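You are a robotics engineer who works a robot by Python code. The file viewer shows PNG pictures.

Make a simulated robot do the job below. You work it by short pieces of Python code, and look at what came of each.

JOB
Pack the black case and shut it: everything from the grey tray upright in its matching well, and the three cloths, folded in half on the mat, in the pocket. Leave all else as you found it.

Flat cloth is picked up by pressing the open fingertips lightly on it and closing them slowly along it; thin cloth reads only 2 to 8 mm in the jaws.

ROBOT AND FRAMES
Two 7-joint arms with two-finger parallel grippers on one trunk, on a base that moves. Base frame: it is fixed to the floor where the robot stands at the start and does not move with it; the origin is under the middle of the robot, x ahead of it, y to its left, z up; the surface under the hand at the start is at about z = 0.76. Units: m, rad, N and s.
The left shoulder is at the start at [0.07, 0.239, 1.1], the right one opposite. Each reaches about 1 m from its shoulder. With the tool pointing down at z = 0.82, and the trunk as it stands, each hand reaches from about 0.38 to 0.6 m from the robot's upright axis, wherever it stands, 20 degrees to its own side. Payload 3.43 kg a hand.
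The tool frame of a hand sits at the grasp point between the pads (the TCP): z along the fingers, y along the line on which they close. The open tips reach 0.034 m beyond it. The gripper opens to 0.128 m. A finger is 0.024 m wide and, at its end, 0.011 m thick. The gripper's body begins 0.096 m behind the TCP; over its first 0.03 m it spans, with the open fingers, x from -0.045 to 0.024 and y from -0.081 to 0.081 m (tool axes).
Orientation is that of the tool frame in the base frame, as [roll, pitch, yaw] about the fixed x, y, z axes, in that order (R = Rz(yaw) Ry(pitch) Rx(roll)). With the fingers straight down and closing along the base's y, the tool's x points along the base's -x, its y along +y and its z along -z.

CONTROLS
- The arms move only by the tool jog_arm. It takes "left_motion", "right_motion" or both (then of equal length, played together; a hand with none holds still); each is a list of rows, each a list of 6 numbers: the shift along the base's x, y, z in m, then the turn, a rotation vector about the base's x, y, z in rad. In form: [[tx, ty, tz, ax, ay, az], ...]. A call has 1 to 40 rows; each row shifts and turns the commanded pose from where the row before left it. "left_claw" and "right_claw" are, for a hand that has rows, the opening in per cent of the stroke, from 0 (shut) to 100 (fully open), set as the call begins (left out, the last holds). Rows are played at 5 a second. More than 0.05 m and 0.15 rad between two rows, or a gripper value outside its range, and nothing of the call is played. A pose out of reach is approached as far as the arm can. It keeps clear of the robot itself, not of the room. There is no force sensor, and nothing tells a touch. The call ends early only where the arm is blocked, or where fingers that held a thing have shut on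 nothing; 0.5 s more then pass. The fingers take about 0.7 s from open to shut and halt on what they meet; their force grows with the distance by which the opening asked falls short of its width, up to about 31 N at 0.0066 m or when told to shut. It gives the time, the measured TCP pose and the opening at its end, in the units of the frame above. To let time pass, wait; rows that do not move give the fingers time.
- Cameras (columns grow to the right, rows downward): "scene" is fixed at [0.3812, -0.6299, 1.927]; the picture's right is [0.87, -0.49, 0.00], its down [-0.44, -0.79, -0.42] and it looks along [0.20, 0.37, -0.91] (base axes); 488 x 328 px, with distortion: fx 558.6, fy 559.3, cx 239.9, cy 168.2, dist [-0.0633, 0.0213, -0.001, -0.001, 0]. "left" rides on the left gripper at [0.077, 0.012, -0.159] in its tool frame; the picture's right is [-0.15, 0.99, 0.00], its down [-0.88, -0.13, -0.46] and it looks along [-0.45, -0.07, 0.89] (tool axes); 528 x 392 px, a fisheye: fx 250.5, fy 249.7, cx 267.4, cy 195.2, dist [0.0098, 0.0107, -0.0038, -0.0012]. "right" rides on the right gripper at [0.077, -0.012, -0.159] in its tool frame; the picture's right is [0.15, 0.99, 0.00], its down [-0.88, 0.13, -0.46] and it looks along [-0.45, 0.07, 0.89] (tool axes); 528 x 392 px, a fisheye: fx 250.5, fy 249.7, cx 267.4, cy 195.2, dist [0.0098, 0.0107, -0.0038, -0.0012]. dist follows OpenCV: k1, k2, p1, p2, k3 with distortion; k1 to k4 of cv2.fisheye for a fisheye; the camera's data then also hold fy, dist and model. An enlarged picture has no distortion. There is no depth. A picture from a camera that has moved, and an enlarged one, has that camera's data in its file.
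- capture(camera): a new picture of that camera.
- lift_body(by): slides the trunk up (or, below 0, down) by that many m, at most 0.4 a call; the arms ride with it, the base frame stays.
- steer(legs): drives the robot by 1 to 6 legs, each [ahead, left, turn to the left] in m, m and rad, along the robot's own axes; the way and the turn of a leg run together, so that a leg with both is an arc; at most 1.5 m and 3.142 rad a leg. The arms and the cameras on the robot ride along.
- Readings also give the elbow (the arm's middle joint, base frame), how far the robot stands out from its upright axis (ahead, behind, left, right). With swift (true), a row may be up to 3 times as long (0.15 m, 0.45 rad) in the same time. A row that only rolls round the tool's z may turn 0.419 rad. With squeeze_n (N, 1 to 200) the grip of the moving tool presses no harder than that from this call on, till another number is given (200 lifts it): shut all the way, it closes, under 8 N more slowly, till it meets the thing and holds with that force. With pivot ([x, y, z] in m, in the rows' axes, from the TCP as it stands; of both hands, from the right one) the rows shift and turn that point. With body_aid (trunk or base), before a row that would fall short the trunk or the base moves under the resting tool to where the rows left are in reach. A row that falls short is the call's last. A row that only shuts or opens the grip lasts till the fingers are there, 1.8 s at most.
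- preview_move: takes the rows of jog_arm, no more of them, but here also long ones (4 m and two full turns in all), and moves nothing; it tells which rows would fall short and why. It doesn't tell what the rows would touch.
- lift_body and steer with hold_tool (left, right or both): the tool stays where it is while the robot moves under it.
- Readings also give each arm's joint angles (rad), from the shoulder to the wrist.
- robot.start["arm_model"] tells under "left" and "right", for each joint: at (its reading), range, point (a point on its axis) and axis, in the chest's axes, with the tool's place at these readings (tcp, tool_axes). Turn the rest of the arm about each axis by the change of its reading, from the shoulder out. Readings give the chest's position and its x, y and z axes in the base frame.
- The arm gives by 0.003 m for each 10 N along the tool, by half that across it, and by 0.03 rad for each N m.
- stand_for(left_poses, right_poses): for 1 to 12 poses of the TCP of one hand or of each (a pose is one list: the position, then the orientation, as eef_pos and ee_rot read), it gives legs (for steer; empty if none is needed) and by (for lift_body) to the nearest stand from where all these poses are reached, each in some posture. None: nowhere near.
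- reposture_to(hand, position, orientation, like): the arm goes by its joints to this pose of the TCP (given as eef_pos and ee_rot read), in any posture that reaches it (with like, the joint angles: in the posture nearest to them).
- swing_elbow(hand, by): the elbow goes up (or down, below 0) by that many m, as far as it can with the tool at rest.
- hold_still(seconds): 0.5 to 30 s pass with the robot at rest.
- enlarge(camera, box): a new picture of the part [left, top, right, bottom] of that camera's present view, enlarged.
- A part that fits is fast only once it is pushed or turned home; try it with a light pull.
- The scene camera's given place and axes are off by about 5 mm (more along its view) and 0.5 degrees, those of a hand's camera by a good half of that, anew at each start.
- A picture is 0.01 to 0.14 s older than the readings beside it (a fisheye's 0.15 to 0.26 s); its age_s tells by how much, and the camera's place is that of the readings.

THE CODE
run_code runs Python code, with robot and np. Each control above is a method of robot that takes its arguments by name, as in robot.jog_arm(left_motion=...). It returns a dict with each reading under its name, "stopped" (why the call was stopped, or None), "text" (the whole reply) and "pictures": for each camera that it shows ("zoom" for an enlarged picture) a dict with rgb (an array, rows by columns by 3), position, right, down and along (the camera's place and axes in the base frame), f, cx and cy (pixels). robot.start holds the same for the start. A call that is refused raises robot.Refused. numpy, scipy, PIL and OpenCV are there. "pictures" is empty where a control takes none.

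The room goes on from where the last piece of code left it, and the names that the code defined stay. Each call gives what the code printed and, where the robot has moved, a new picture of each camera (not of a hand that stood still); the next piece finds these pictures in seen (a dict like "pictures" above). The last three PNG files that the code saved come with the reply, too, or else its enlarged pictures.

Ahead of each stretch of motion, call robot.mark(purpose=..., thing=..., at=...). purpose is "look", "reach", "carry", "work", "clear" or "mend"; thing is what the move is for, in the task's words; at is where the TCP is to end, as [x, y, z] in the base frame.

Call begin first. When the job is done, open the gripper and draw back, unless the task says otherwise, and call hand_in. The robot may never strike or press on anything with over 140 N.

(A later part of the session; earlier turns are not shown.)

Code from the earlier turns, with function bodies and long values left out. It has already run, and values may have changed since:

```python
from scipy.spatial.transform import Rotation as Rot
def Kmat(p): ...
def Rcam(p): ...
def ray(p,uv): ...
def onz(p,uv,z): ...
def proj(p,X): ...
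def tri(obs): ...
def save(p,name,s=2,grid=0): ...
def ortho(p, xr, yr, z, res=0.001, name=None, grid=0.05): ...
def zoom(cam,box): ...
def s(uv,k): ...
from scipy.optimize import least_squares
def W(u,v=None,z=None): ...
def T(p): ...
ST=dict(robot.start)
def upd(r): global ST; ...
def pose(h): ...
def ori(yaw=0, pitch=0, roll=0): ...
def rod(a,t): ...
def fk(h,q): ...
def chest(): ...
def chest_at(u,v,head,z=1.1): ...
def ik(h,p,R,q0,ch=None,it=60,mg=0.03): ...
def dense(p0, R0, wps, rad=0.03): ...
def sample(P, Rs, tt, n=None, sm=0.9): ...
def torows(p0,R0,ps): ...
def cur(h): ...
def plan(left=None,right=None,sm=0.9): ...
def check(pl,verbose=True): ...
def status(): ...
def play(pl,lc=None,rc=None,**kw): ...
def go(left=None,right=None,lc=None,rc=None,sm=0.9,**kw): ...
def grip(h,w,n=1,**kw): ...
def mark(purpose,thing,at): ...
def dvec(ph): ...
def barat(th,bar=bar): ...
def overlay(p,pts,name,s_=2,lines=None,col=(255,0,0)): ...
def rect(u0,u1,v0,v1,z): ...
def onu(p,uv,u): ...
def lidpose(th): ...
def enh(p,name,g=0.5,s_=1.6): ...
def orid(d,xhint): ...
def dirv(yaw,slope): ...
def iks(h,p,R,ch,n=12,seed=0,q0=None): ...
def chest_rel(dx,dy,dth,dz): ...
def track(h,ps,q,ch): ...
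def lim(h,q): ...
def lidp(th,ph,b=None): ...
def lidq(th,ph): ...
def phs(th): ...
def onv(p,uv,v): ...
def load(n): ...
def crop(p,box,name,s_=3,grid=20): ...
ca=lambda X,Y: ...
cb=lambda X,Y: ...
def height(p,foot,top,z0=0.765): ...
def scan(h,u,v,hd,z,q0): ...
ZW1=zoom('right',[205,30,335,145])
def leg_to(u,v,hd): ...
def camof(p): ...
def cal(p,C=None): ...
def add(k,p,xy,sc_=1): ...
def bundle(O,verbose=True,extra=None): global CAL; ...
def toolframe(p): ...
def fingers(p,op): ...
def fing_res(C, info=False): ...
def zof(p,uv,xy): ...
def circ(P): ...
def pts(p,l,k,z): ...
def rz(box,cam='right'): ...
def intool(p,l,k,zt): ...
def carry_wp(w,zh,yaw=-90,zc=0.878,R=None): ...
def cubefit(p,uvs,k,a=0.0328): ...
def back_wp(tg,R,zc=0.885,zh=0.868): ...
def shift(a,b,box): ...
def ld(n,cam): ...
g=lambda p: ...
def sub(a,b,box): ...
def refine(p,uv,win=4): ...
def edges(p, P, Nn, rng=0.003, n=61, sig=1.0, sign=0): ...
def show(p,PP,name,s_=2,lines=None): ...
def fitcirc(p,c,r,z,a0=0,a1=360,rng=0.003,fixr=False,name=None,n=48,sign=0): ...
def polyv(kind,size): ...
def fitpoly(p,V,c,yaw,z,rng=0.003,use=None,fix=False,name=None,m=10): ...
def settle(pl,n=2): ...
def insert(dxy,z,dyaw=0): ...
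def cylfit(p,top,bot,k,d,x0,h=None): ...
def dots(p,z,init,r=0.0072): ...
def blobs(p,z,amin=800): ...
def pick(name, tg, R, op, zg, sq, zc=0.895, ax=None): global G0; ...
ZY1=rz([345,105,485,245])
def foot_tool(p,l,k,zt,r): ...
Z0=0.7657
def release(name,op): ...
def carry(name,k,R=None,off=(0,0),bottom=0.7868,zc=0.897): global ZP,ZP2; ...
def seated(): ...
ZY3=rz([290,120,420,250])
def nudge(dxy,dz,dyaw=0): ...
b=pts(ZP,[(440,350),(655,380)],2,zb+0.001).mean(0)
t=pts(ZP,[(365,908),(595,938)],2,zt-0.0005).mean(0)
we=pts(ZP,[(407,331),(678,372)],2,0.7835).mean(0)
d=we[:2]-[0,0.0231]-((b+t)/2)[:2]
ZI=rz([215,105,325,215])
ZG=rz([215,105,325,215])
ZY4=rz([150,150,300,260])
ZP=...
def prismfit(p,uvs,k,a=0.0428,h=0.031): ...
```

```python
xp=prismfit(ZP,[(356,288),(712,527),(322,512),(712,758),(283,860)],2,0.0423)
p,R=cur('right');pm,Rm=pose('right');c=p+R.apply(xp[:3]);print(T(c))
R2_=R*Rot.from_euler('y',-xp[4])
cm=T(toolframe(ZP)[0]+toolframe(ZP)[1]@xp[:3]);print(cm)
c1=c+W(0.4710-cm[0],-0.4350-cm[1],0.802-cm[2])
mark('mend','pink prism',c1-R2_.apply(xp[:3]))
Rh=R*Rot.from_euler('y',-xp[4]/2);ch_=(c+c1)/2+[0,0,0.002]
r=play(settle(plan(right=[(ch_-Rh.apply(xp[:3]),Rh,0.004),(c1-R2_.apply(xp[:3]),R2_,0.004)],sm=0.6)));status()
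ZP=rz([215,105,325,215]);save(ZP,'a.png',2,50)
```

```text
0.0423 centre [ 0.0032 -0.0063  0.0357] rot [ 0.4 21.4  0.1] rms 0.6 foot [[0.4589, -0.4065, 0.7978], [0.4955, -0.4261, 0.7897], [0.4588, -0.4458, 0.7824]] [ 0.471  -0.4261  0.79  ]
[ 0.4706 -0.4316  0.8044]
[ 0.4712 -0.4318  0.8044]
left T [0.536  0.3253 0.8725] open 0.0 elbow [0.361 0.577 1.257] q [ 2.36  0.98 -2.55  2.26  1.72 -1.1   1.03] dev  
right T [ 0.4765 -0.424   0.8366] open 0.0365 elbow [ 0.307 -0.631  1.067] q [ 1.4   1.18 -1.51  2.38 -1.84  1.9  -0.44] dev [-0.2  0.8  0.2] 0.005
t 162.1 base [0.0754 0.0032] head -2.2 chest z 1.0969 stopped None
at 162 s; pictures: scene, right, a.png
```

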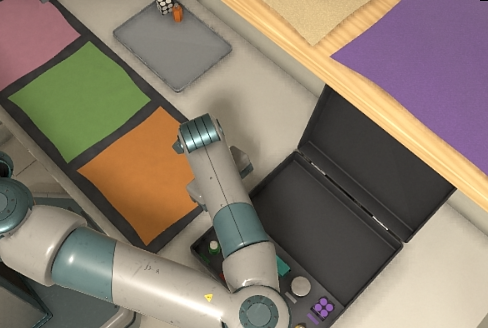

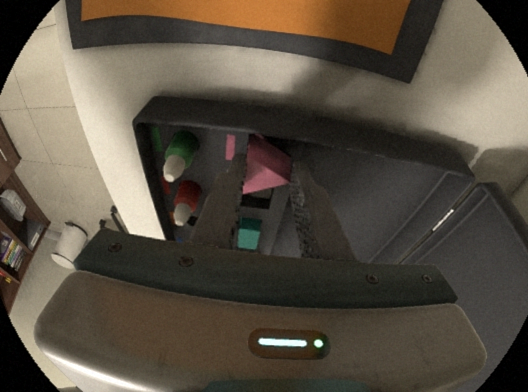

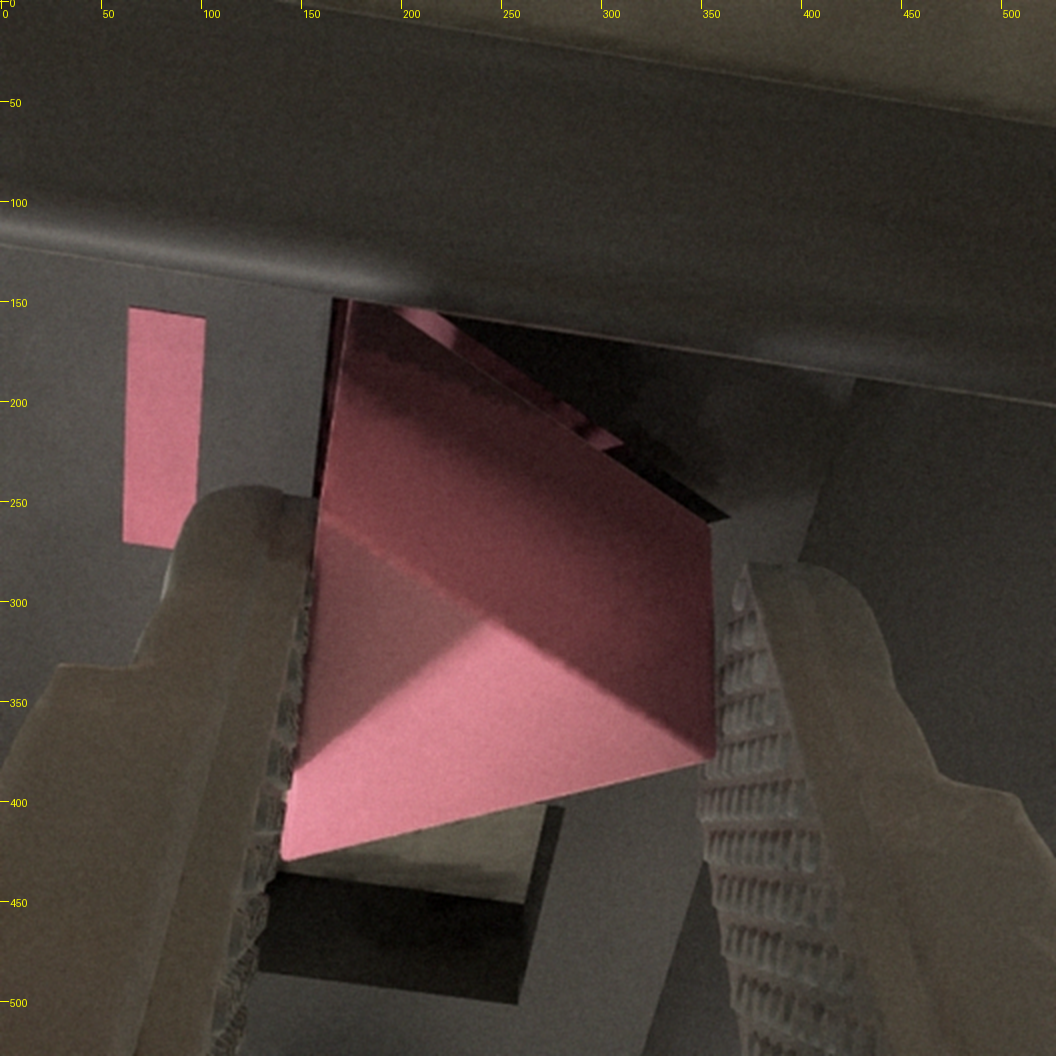

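```python
for a in(0.042,0.0423,0.0426): prismfit(ZP,[(356,288),(712,527),(322,512),(712,758),(283,860)],2,a)
print('apex',pts(ZP,[(731,518)],2,0.7835),'near edge',pts(ZP,[(332,300),(312,495)],2,0.7835),'left edge',pts(ZP,[(440,313),(625,443)],2,0.7835))
print('label',pts(ZP,[(129,306),(206,318),(122,542)],2,0.7835),'white FL, FR',pts(ZP,[(565,808),(518,1005)],2,0.7835))
print('ref',pts(ZW1,[(724,230),(942,451),(664,569)],2,0.7835))
```

```text
0.042 centre [ 0.0036 -0.0063  0.0346] rot [ 0.3 21.3  0.1] rms 0.56 foot [[0.4589, -0.4124, 0.7869], [0.4951, -0.4336, 0.7869], [0.4586, -0.4544, 0.7872]] [ 0.4709 -0.4335  0.787 ]
0.0423 centre [ 0.0032 -0.0063  0.0357] rot [ 0.4 21.4  0.1] rms 0.6 foot [[0.4588, -0.4129, 0.7862], [0.4953, -0.4344, 0.786], [0.4585, -0.4552, 0.7863]] [ 0.4709 -0.4342  0.7862]
0.0426 centre [ 0.0028 -0.0063  0.0367] rot [ 0.5 21.6  0.1] rms 0.68 foot [[0.4588, -0.4135, 0.7854], [0.4955, -0.4351, 0.7852], [0.4584, -0.4561, 0.7854]] [ 0.4709 -0.4349  0.7854]
apex [ 0.4974 -0.4348  0.7835] near edge [[ 0.4566 -0.4165  0.7835]
 [ 0.4565 -0.4394  0.7835]] left edge [[ 0.4665 -0.4162  0.7835]
 [ 0.4856 -0.4276  0.7835]]
label [[ 0.4383 -0.4204  0.7835]
 [ 0.4453 -0.4205  0.7835]
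 [ 0.4379 -0.449   0.7835]] white FL, FR [[ 0.488  -0.4792  0.7835]
 [ 0.4879 -0.5159  0.7835]]
ref [[ 0.457  -0.412   0.7835]
 [ 0.4977 -0.4358  0.7835]
 [ 0.4568 -0.4592  0.7835]]
at 162 s; pictures: none, as the robot has not moved
```

```python
insert((-0.0007,-0.0004),T(cur('right')[0])[2]-0.0135)
ZI=rz([215,105,325,215]);save(ZI,'a.png',1.5,50)
```

```text
left T [0.5361 0.3253 0.8724] open 0.0 elbow [0.361 0.577 1.257] q [ 2.35  0.98 -2.55  2.26  1.72 -1.1   1.03] dev  
right T [ 0.4757 -0.4246  0.8227] open 0.0365 elbow [ 0.306 -0.631  1.062] q [ 1.38  1.18 -1.52  2.37 -1.88  1.87 -0.44] dev [-0.3  0.6 -0.2] 0.005
t 163.3 base [0.0754 0.0032] head -2.2 chest z 1.0969 stopped None
at 163 s; pictures: scene, right, a.png
```

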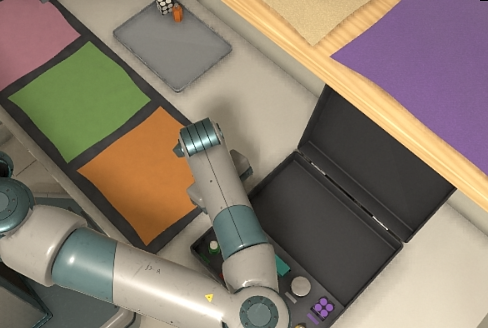

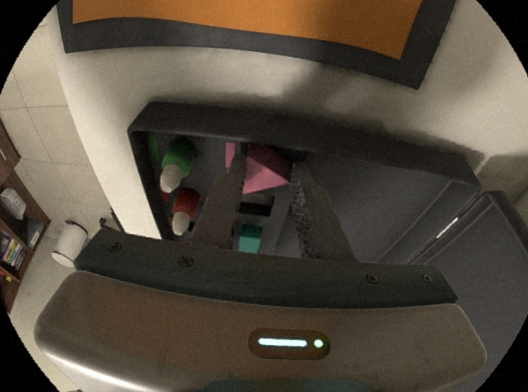

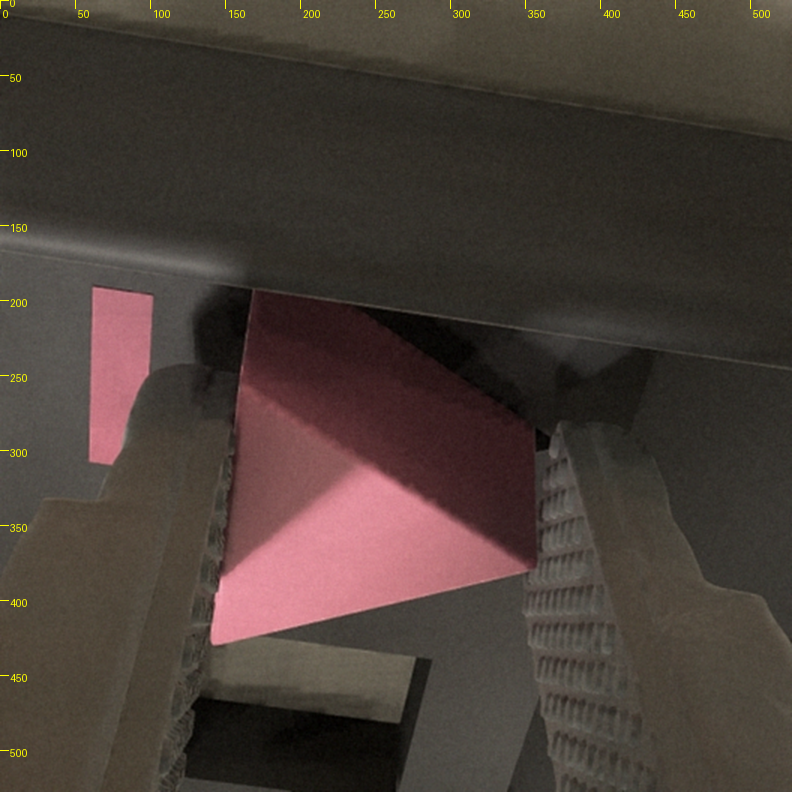

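```python
for a,b in [((303,781),(189,685)),((372,744),(288,672)),((293,835),(177,762)),((262,643),(362,513))]:
    X,e=tri([(cal(ZY1),s(a,2)),(cal(ZY4),s(b,2))]);print(T(X),np.round(e,4))
def carry_wp(w,zh,yaw=-90,zc=0.897,R=None):
    p,R0=cur('right');t=T(p);R=ori(yaw) if R is None else R
    dxy=np.array([w[0]-t[0],w[1]-t[1],0]);e=dxy/np.linalg.norm(dxy)
    return [(W(t[0],t[1],zc-0.02),R0,0.035),(W(np.array([t[0],t[1],zc])+0.04*e),R0,0.045),(W(np.array([w[0],w[1],zc+0.003])-0.03*e),R,0.048),(W(w[0],w[1],zc-0.015),R,0.03),(W(w[0],w[1],zh),R,0.022)]
release('pink prism',0.046)
mark('reach','orange hexagon',W(0.7705,0.089,0.826))
pl=settle(plan(right=back_wp((0.7705,0.089),ori(16),zc=0.895,zh=0.868)));check(pl)
play(pl);status()
ZA=rz([215,100,355,240]);save(ZA,'a.png',2,50)
ZS=zoom('scene',[185,205,345,328]);save(ZS,'c.png',2)
```

```text
[0.7682 0.0778 0.8075] [0. 0.]
[0.7598 0.0875 0.8067] [0.0003 0.0003]
[0.7801 0.0813 0.8074] [0.0004 0.0004]
[0.7588 0.0864 0.7679] [0.0001 0.0001]
right 22 rows; ikerr 0.0002 q [ 1.53 -0.11 -1.45  0.91 -1.68  1.64 -2.44] elbow end [ 0.556 -0.172  1.084] max [ 0.561 -0.172  1.093] wrist max [0.771 0.089 1.131]
every row is in reach
left T [0.5362 0.3263 0.872 ] open 0.0 elbow [0.362 0.577 1.26 ] q [ 2.35  0.98 -2.55  2.27  1.72 -1.1   1.04] dev  
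right T [0.771  0.0881 0.8677] open 0.0465 elbow [ 0.557 -0.18   1.109] q [ 1.59 -0.1  -1.6   0.94 -1.54  1.56 -2.42] dev [ 0.5 -0.9 -0.3] 0.005
t 169.2 base [0.0754 0.0032] head -2.2 chest z 1.0999 stopped None
at 169 s; pictures: scene, right, a.png, c.png
```

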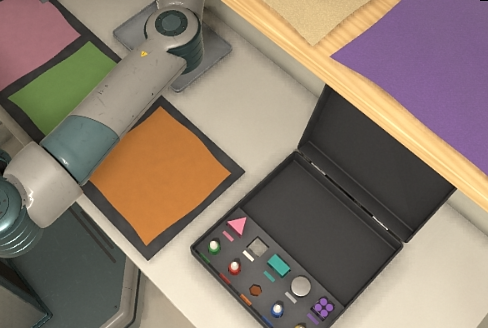

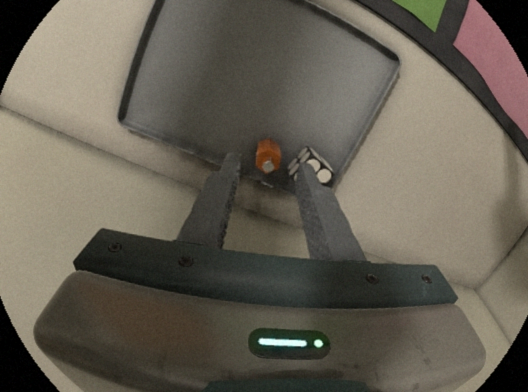

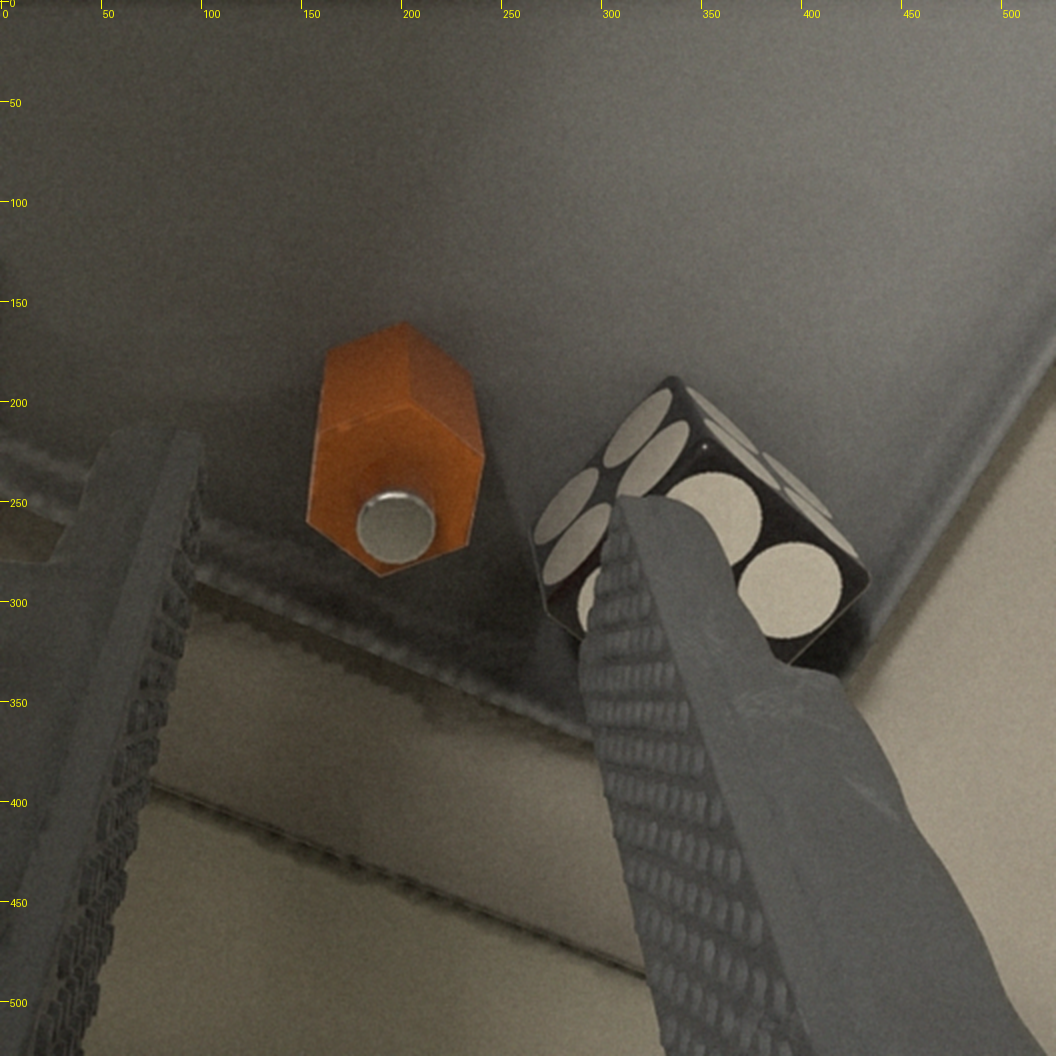

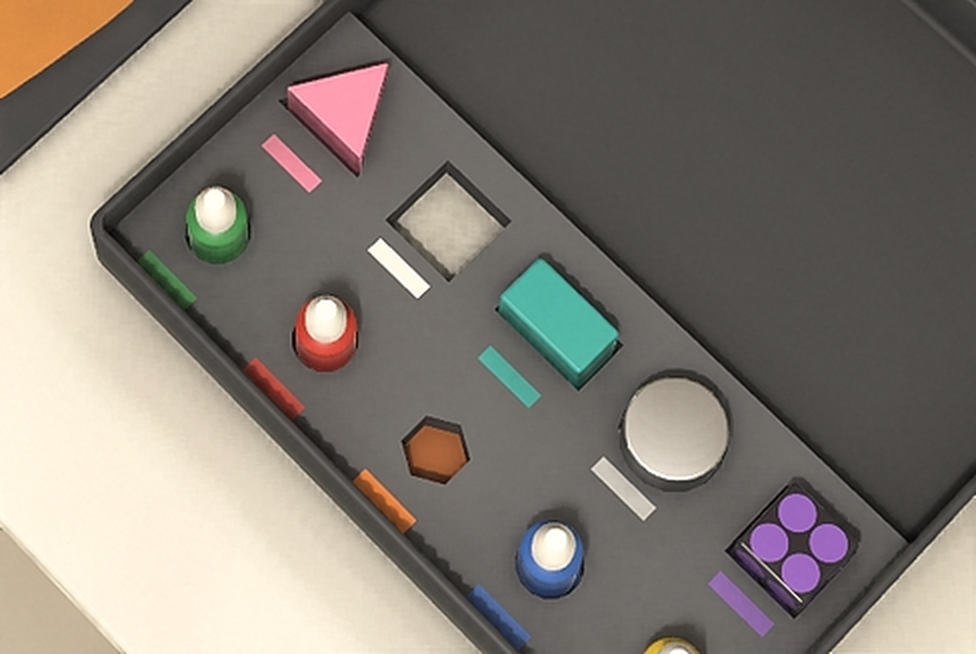

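```python
P=pts(ZA,[(410,403),(485,456),(469,545),(381,577),(306,522),(319,433)],2,0.8075);c=P.mean(0);an=np.degrees(np.arctan2(P[:,1]-c[1],P[:,0]-c[0]));yw=np.mean(an%60);print(c,np.linalg.norm(P-c,axis=1).mean(),an,yw)
wc=pts(ZA,[(547,612),(704,447)],2,0.798);yv=np.array([-np.sin(np.radians(yw)),np.cos(np.radians(yw))]);xv=np.array([yv[1],-yv[0]]);print('white corners in grip axes',[( (w[:2]-c[:2])@xv,(w[:2]-c[:2])@yv) for w in wc])
YH=yw
r=go(right=[(W(c[0],c[1]+0.0003,0.85),ori(yw),0.015),(W(c[0],c[1]+0.0003,0.826),ori(yw),0.018)],rc=0.029)
r=grip('right',0,squeeze_n=20);status();G0=pose('right')
ZY5=rz([280,130,380,230])
if 0.018<ST['right_opening']<0.024:
    carry('orange hexagon','orange',R=ori(-60.2),off=(0.0003,-0.0005),bottom=0.7865,zc=0.902)
    save(ZP,'a.png',2,50)
```

```text
[0.7719 0.0885 0.8075] 0.012591547263578718 [-164.5179  136.5587   76.8808   16.0053  -44.8939 -103.7892] 16.040606883071813
white corners in grip axes [(np.float64(0.018219936642435212), np.float64(0.02492006177731975)), (np.float64(-0.009191065479446498), np.float64(0.04150884072352672))]
left T [0.5362 0.3263 0.872 ] open 0.0 elbow [0.362 0.577 1.26 ] q [ 2.35  0.98 -2.55  2.27  1.72 -1.1   1.04] dev  
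right T [0.772  0.0885 0.8258] open 0.0211 elbow [ 0.556 -0.176  1.085] q [ 1.54 -0.11 -1.62  0.91 -1.56  1.51 -2.43] dev [ 0.1 -0.2 -0.2] 0.005
t 171.8 base [0.0754 0.0032] head -2.2 chest z 1.0999 stopped None
left T [0.536  0.3249 0.8726] open 0.0 elbow [0.362 0.577 1.258] q [ 2.35  0.98 -2.55  2.26  1.72 -1.1   1.03] dev  
right T [ 0.4011 -0.5592  0.8464] open 0.0211 elbow [ 0.076 -0.666  1.093] q [ 1.64  1.74 -1.68  2.19 -1.6   1.54 -1.68] dev [ 0.5 -0.8 -0.2] 0.007
t 177.5 base [0.0754 0.0032] head -2.2 chest z 1.0984 stopped None
at 177 s; pictures: scene, right, a.png
```

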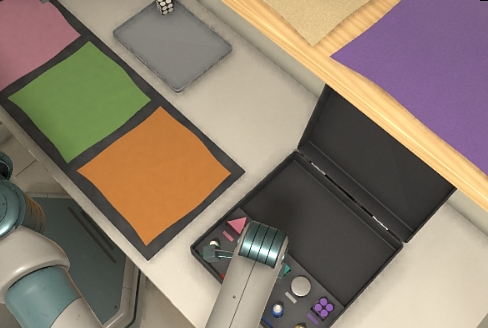

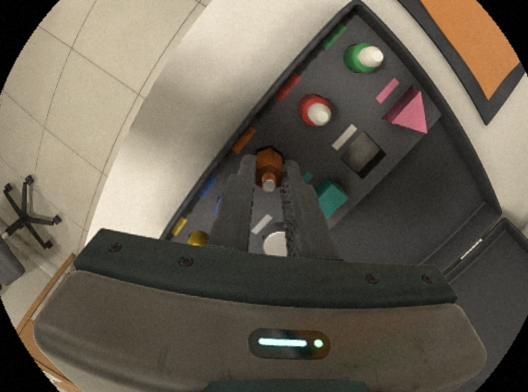

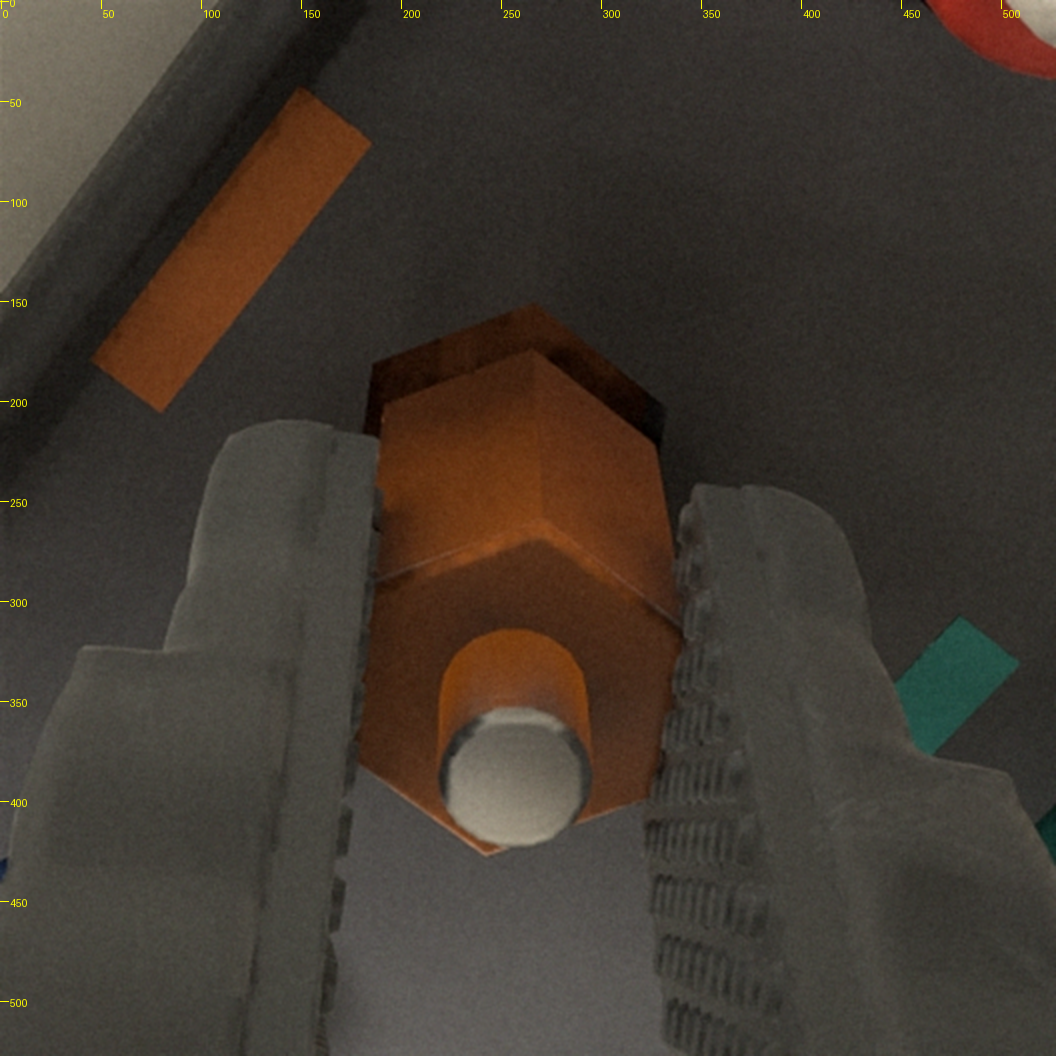

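```python
tp,tR=toolframe(ZP);hz=G0[0][2]-Z0;zb=tp[2]-hz
def hexc(P,Rr):
    V=Rr*np.array([[np.cos(a),np.sin(a)] for a in np.radians([180,120,60])-np.radians(0.2)]);return (P[:,:2]-V).mean(0)
Pw=pts(ZP,[(373,363),(533,302),(667,409)],2,0.7835);Pi=pts(ZP,[(384,406),(533,350),(657,446)],2,zb)
print(Pw,Pi,np.linalg.norm(Pw[0]-Pw[2])/3**.5,np.linalg.norm(Pi[0]-Pi[2])/3**.5,zb)
d=hexc(Pw,0.014)-hexc(Pi,0.0125);print(hexc(Pw,0.014),hexc(Pi,0.0125),d*1000)
for P in(Pw,Pi):print(np.degrees(np.arctan2(*(P[2]-P[0])[1::-1])))
print(pts(ZY5,[(264,264)],1,0.798));save(ZY5,'b.png',2,50)
```

```text
[[ 0.3869 -0.558   0.7835]
 [ 0.3938 -0.5459  0.7835]
 [ 0.408  -0.546   0.7835]] [[ 0.3894 -0.5596  0.7859]
 [ 0.3958 -0.5485  0.7859]
 [ 0.4088 -0.5484  0.7859]] 0.014009561083581219 0.012938595025360681 0.7858758391331836
[ 0.4009 -0.5581] [ 0.4021 -0.5594] [-1.2724  1.3234]
29.580179007496675
30.09323129178505
[0.7528 0.1396 0.798 ]
at 177 s; pictures: b.png
```

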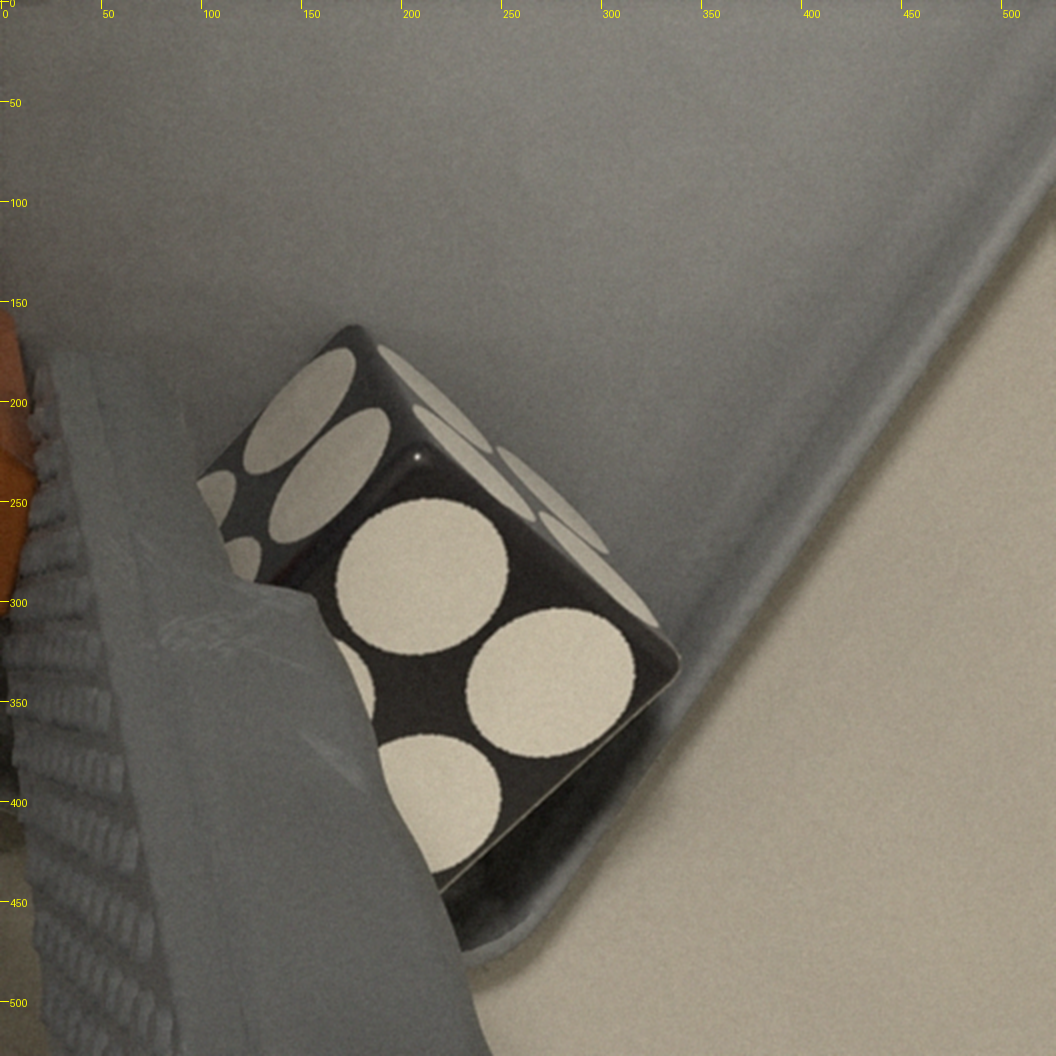

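```python
insert((-0.0007,0.0006),0.8266)
ZI=rz([225,120,315,210]);save(ZI,'a.png',1.3,50)
P=pts(ZY5,[(422,576),(551,682),(418,803)],2,0.7985);print(P,(P[0]+P[2])/2,np.degrees(np.arctan2(*(P[2]-P[1])[1::-1])),np.degrees(np.arctan2(*(P[1]-P[0])[1::-1])))
```

```text
left T [0.5361 0.3249 0.8726] open 0.0 elbow [0.362 0.577 1.258] q [ 2.35  0.98 -2.55  2.26  1.72 -1.1   1.03] dev  
right T [ 0.4002 -0.5579  0.8265] open 0.0211 elbow [ 0.078 -0.666  1.093] q [ 1.61  1.74 -1.71  2.19 -1.64  1.48 -1.67] dev [ 0.3 -0.1 -0.1] 0.005
t 178.8 base [0.0754 0.0032] head -2.2 chest z 1.0984 stopped None
[[0.7603 0.1334 0.7985]
 [0.7644 0.1489 0.7985]
 [0.7799 0.1445 0.7985]] [0.7701 0.139  0.7985] -15.814351451301228 75.17642088880369
at 179 s; pictures: scene, right, a.png
```

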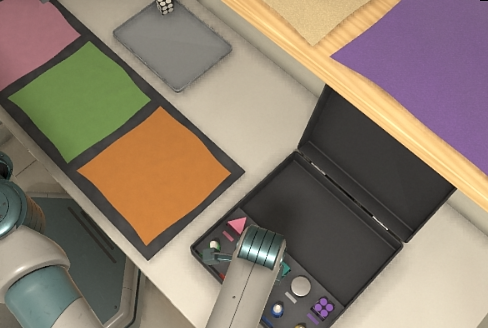

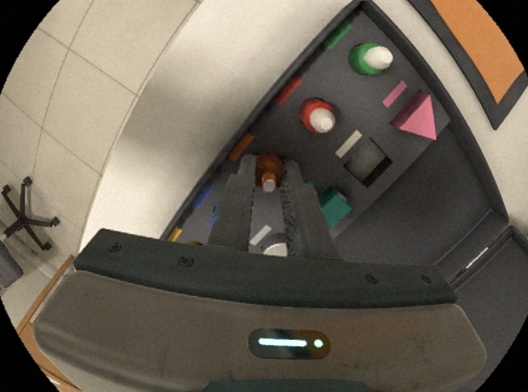

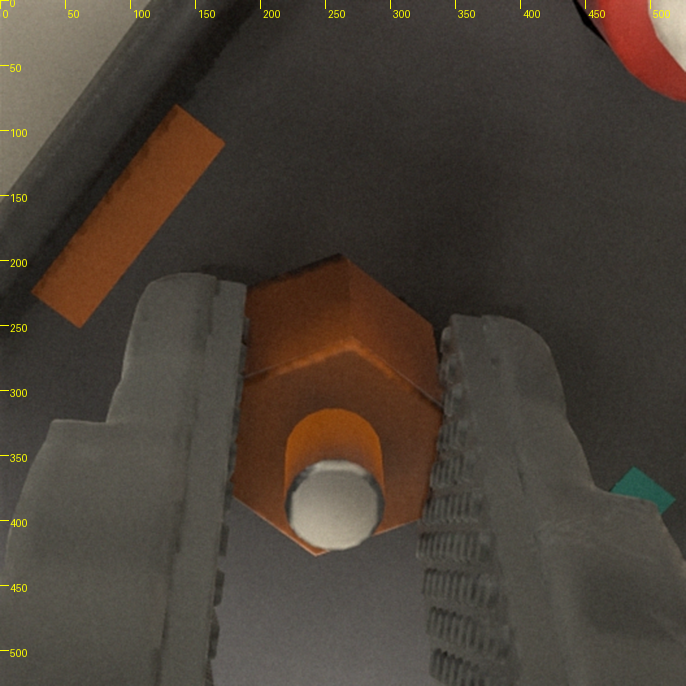

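```python
release('orange hexagon',0.032)
tg=(0.7703,0.1394);Rw=ori(-15)
mark('reach','white cube',W(*tg,0.82))
pl=plan(right=back_wp(tg,Rw,zc=0.895,zh=0.87));pv=check(pl)
if 'every row' in pv['text']:
    play(pl)
    r=go(right=[(W(*tg,0.82),Rw,0.02)],rc=0.048)
    r=grip('right',0,squeeze_n=25);status();G0=pose('right');ZG=rz([215,105,325,215]);save(ZG,'b.png',1.5,50)
    if 0.03<ST['right_opening']<0.036:
        carry('white cube','white',R=ori(-90.2),off=(0,-0.0006),bottom=0.7865)
        ZP=rz([215,105,325,215]);save(ZP,'a.png',2,50)
```

```text
right 21 rows; ikerr 0.0002 q [ 1.59 -0.27 -1.6   0.69 -1.53  1.56 -1.96] elbow end [ 0.541 -0.109  1.107] max [ 0.559 -0.109  1.129] wrist max [0.77  0.139 1.131]
every row is in reach
left T [0.5363 0.3263 0.872 ] open 0.0 elbow [0.362 0.577 1.259] q [ 2.35  0.98 -2.55  2.27  1.72 -1.1   1.04] dev  
right T [0.771  0.1388 0.8198] open 0.033 elbow [ 0.544 -0.117  1.082] q [ 1.53 -0.25 -1.65  0.73 -1.54  1.49 -1.93] dev [ 0.7 -0.6 -0.2] 0.004
t 186.9 base [0.0754 0.0032] head -2.2 chest z 1.0991 stopped None
left T [0.5362 0.325  0.8725] open 0.0 elbow [0.362 0.577 1.259] q [ 2.35  0.98 -2.55  2.26  1.72 -1.1   1.04] dev  
right T [ 0.4706 -0.4963  0.84  ] open 0.033 elbow [ 0.177 -0.667  1.098] q [ 1.59  1.5  -1.66  2.17 -1.61  1.51 -0.94] dev [-0.1  0.5 -0.6] 0.004
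t 192.3 base [0.0754 0.0032] head -2.2 chest z 1.0998 stopped None
at 192 s; pictures: scene, right, b.png, a.png
```

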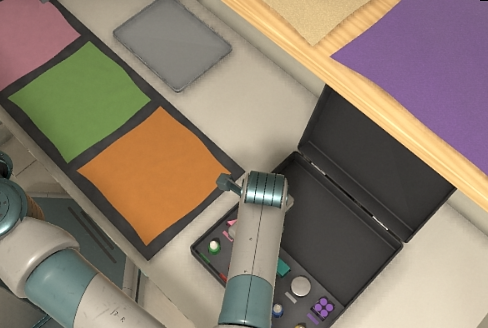

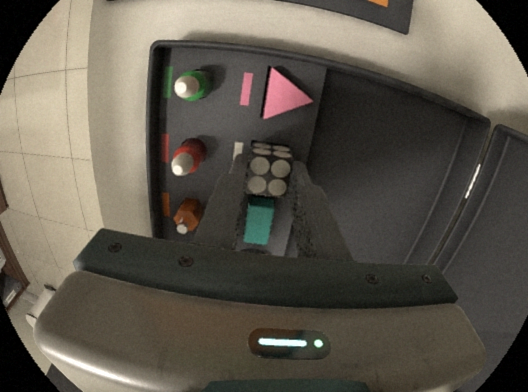

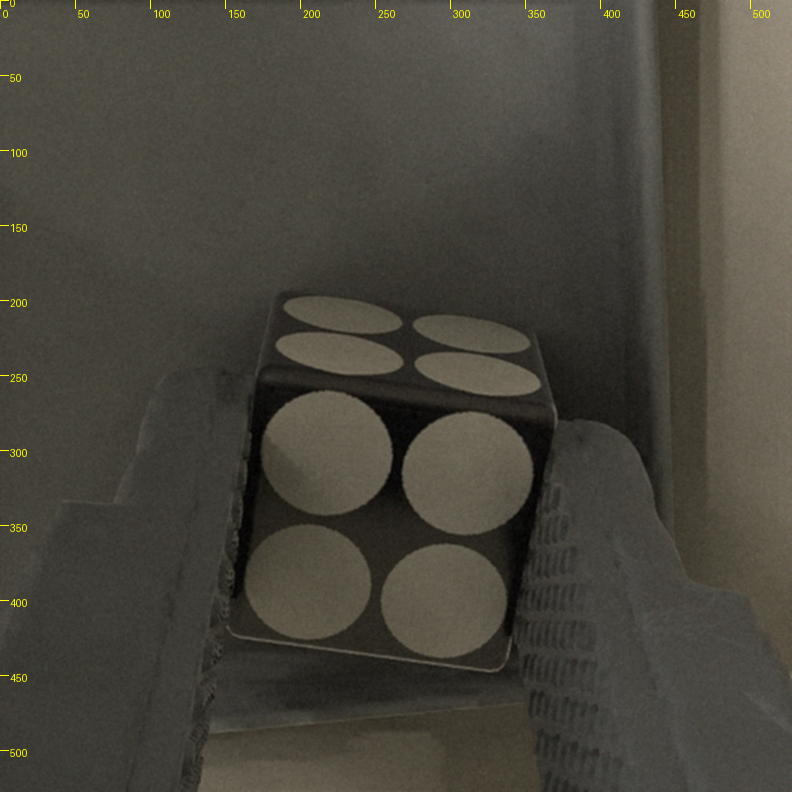

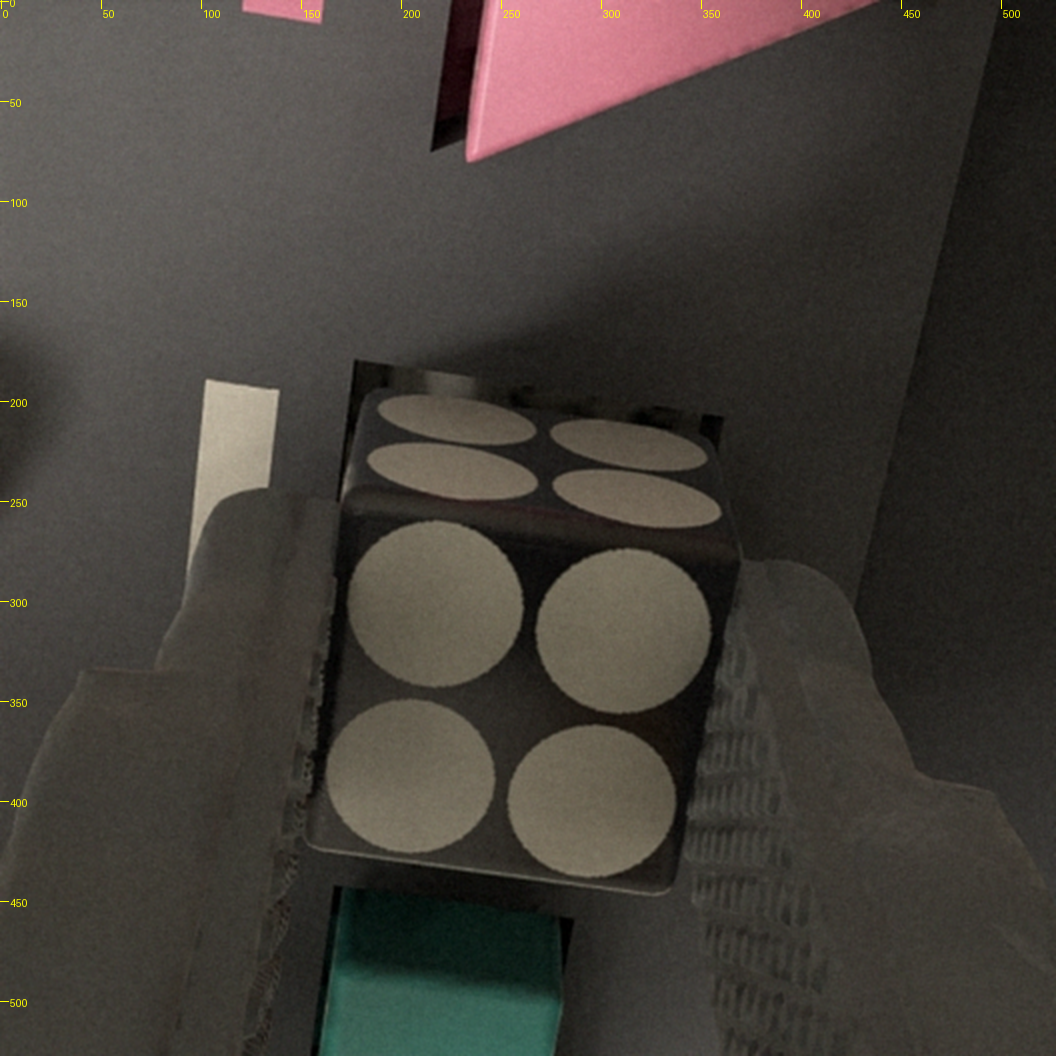

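```python
tp,tR=toolframe(ZP);hz=G0[0][2]-Z0;zb=tp[2]-hz;zt=zb+0.033
we=pts(ZP,[(355,359),(724,417)],2,0.7835);wc=we.mean(0)[:2]-[0,0.0181];print('well',wc,np.degrees(np.arctan2(*(we[1]-we[0])[1::-1])),'by teal',pts(ZP,[(334,886),(574,918)],2,0.7835).mean(0)[:2]+[0,0.062-0.0231])
b=pts(ZP,[(380,388),(700,433)],2,zb+0.001);t=pts(ZP,[(320,848),(660,894)],2,zt-0.0005);dd=pts(ZP,[(435,603),(623,631),(592,801),(411,775)],2,zt)
print('foot',b.mean(0),'far',t.mean(0),'len',(b.mean(0)-t.mean(0))[1],'centre',(b.mean(0)+t.mean(0))/2,'dots',dd.mean(0),np.degrees(np.arctan2(*(dd[1]+dd[2]-dd[0]-dd[3])[1::-1])),zb)
```

```text
well [ 0.4709 -0.4958] -0.30400626626555227 by teal [ 0.4706 -0.4959]
foot [ 0.4711 -0.4791  0.7865] far [ 0.4716 -0.5129  0.818 ] len 0.03383622713524803 centre [ 0.4714 -0.496   0.8023] dots [ 0.4712 -0.4962  0.8185] -0.23342836155597213 0.7855076243912618
at 192 s; pictures: none, as the robot has not moved
```

```python
insert((-0.0002,-0.0003),0.8208)
ZI=rz([215,105,325,215]);save(ZI,'a.png',1.3,50)
ZK=rz([290,40,500,270]);save(ZK,'b.png',2,50)
```

```text
left T [0.5357 0.3253 0.8723] open 0.0 elbow [0.363 0.576 1.259] q [ 2.34  0.98 -2.55  2.26  1.72 -1.09  1.03] dev  
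right T [ 0.4713 -0.4981  0.8287] open 0.0335 elbow [ 0.178 -0.667  1.097] q [ 1.56  1.5  -1.67  2.16 -1.63  1.48 -0.95] dev [ 0.8 -1.   7.9] 0.004
t 193.7 base [0.0754 0.0031] head -2.2 chest z 1.0998 stopped None
at 194 s; pictures: scene, right, a.png, b.png
```

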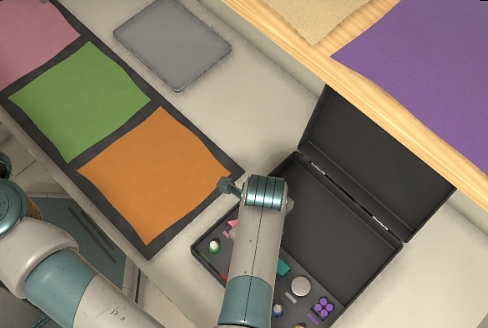

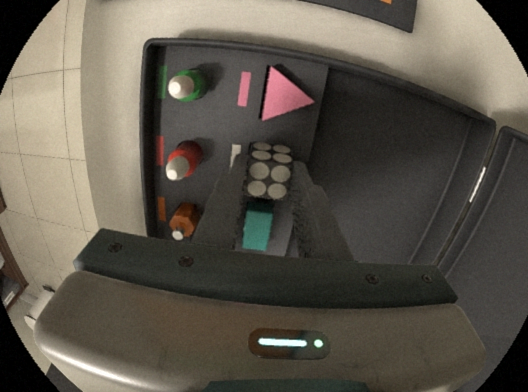

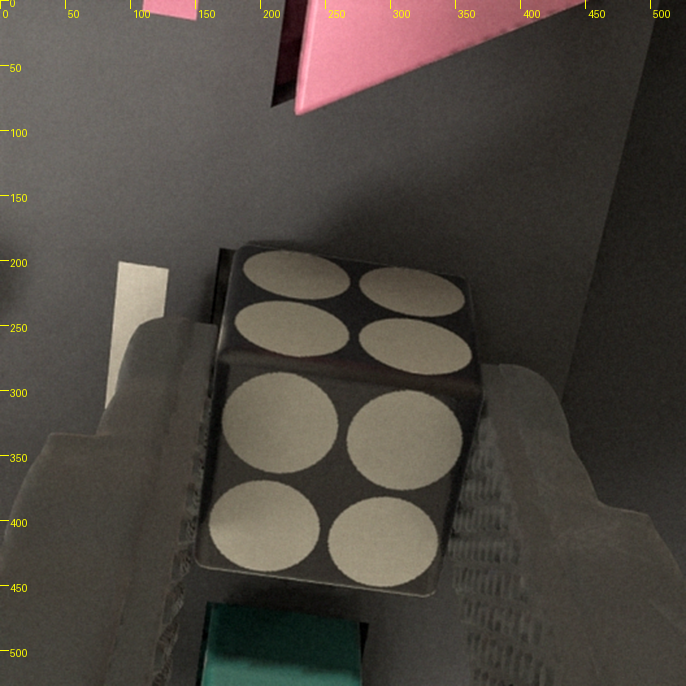

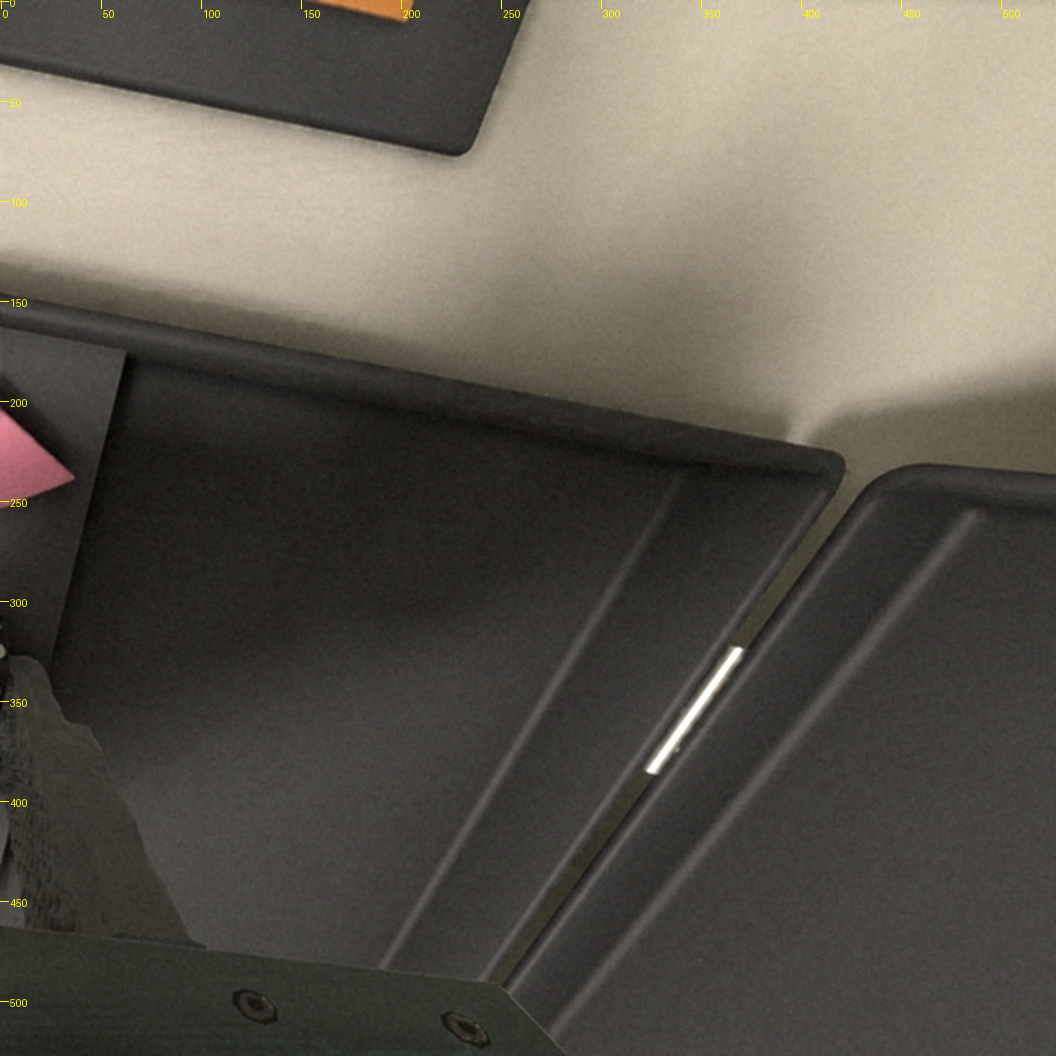

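```python
x0=cubefit(ZP,[(435,603),(623,631),(592,801),(411,775),(453,471),(637,498),(457,419),(629,445)],2,0.033)
x1=cubefit(ZI,[(280,422),(404,440),(383,541),(264,525),(292,328),(415,346),(297,275),(412,292)],1.3,0.033)
print('well NL',pts(ZI,[(220,248)],1.3,0.7835),'teal edge',pts(ZI,[(208,602),(369,623)],1.3,0.7835))
```

```text
centre [0.0008 0.0001 0.037 ] rot [-0.2  1.2 -0.2] rms 1.36
[[ 0.4547 -0.4786  0.7864]
 [ 0.4877 -0.4785  0.7865]
 [ 0.4878 -0.5115  0.7857]
 [ 0.4548 -0.5116  0.7857]]
centre [ 0.0014 -0.      0.0325] rot [ 0.2  9.7 -0.1] rms 1.53
[[ 0.4556 -0.4774  0.7824]
 [ 0.4886 -0.4774  0.7823]
 [ 0.4886 -0.5099  0.7767]
 [ 0.4556 -0.5099  0.7768]]
well NL [ 0.453  -0.4786  0.7835] teal edge [[ 0.4578 -0.5354  0.7835]
 [ 0.4837 -0.5353  0.7835]]
at 194 s; pictures: none, as the robot has not moved
```

```python
p,R=pose('right');ct=np.array([0.0014,0,0.0325]);c=p+R.apply(ct);print(T(c))
R2_=R*Rot.from_euler('y',np.radians(-9.0))
c1=c+W(-0.0009,-0.0008,0.0005);c2=c1+[0,0,-0.0068]
mark('mend','white cube',c2-R2_.apply(ct))
wp=[(c1-R2_.apply(ct),R2_,0.004),(c1-R2_.apply(ct)+[0,0,-0.0003],R2_,0.0003),(c2-R2_.apply(ct),R2_,0.003)]
r=go(right=wp,sm=0.6);status()
ZI=rz([215,105,325,215]);save(ZI,'a.png',1.3,50)
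```

```text
[ 0.4714 -0.4967  0.7962]
left T [0.5356 0.3261 0.8724] open 0.0 elbow [0.362 0.577 1.259] q [ 2.35  0.98 -2.55  2.26  1.72 -1.09  1.04] dev  
right T [ 0.4714 -0.4919  0.8299] open 0.033 elbow [ 0.203 -0.664  1.096] q [ 1.56  1.44 -1.67  2.24 -1.76  1.58 -0.8 ] dev [1.  1.9 7.7] 0.004
t 195.3 base [0.0754 0.0032] head -2.2 chest z 1.1001 stopped None
at 195 s; pictures: scene, right, a.png
```

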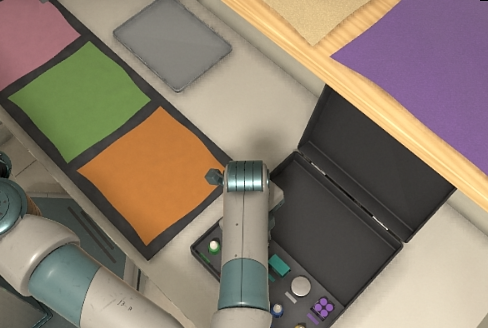

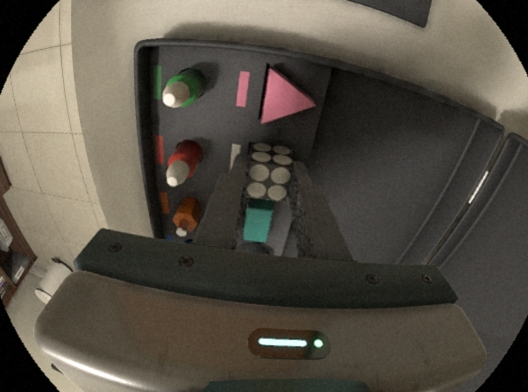

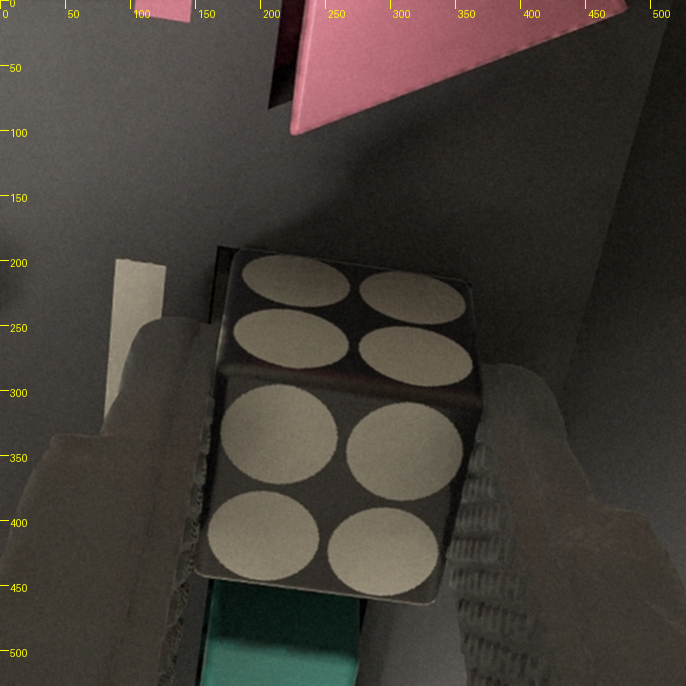

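```python
x1=cubefit(ZI,[(279,434),(404,451),(383,551),(263,535),(291,338),(416,356),(296,280),(413,297)],1.3,0.033)
print('well NL',pts(ZI,[(218,246)],1.3,0.7835))
ZZ=rz([240,125,300,185]);enh(ZZ,'a.png',0.6,2)
ZS=zoom('scene',[215,205,300,290]);save(ZS,'b.png',2)
```

```text
centre [ 0.0015 -0.0001  0.0299] rot [ 0.4 11.4 -0.1] rms 1.49
[[ 0.4555 -0.4777  0.7838]
 [ 0.4885 -0.4777  0.7838]
 [ 0.4885 -0.5107  0.7822]
 [ 0.4555 -0.5106  0.7823]]
well NL [ 0.4528 -0.4787  0.7835]
at 195 s; pictures: a.png, b.png
```

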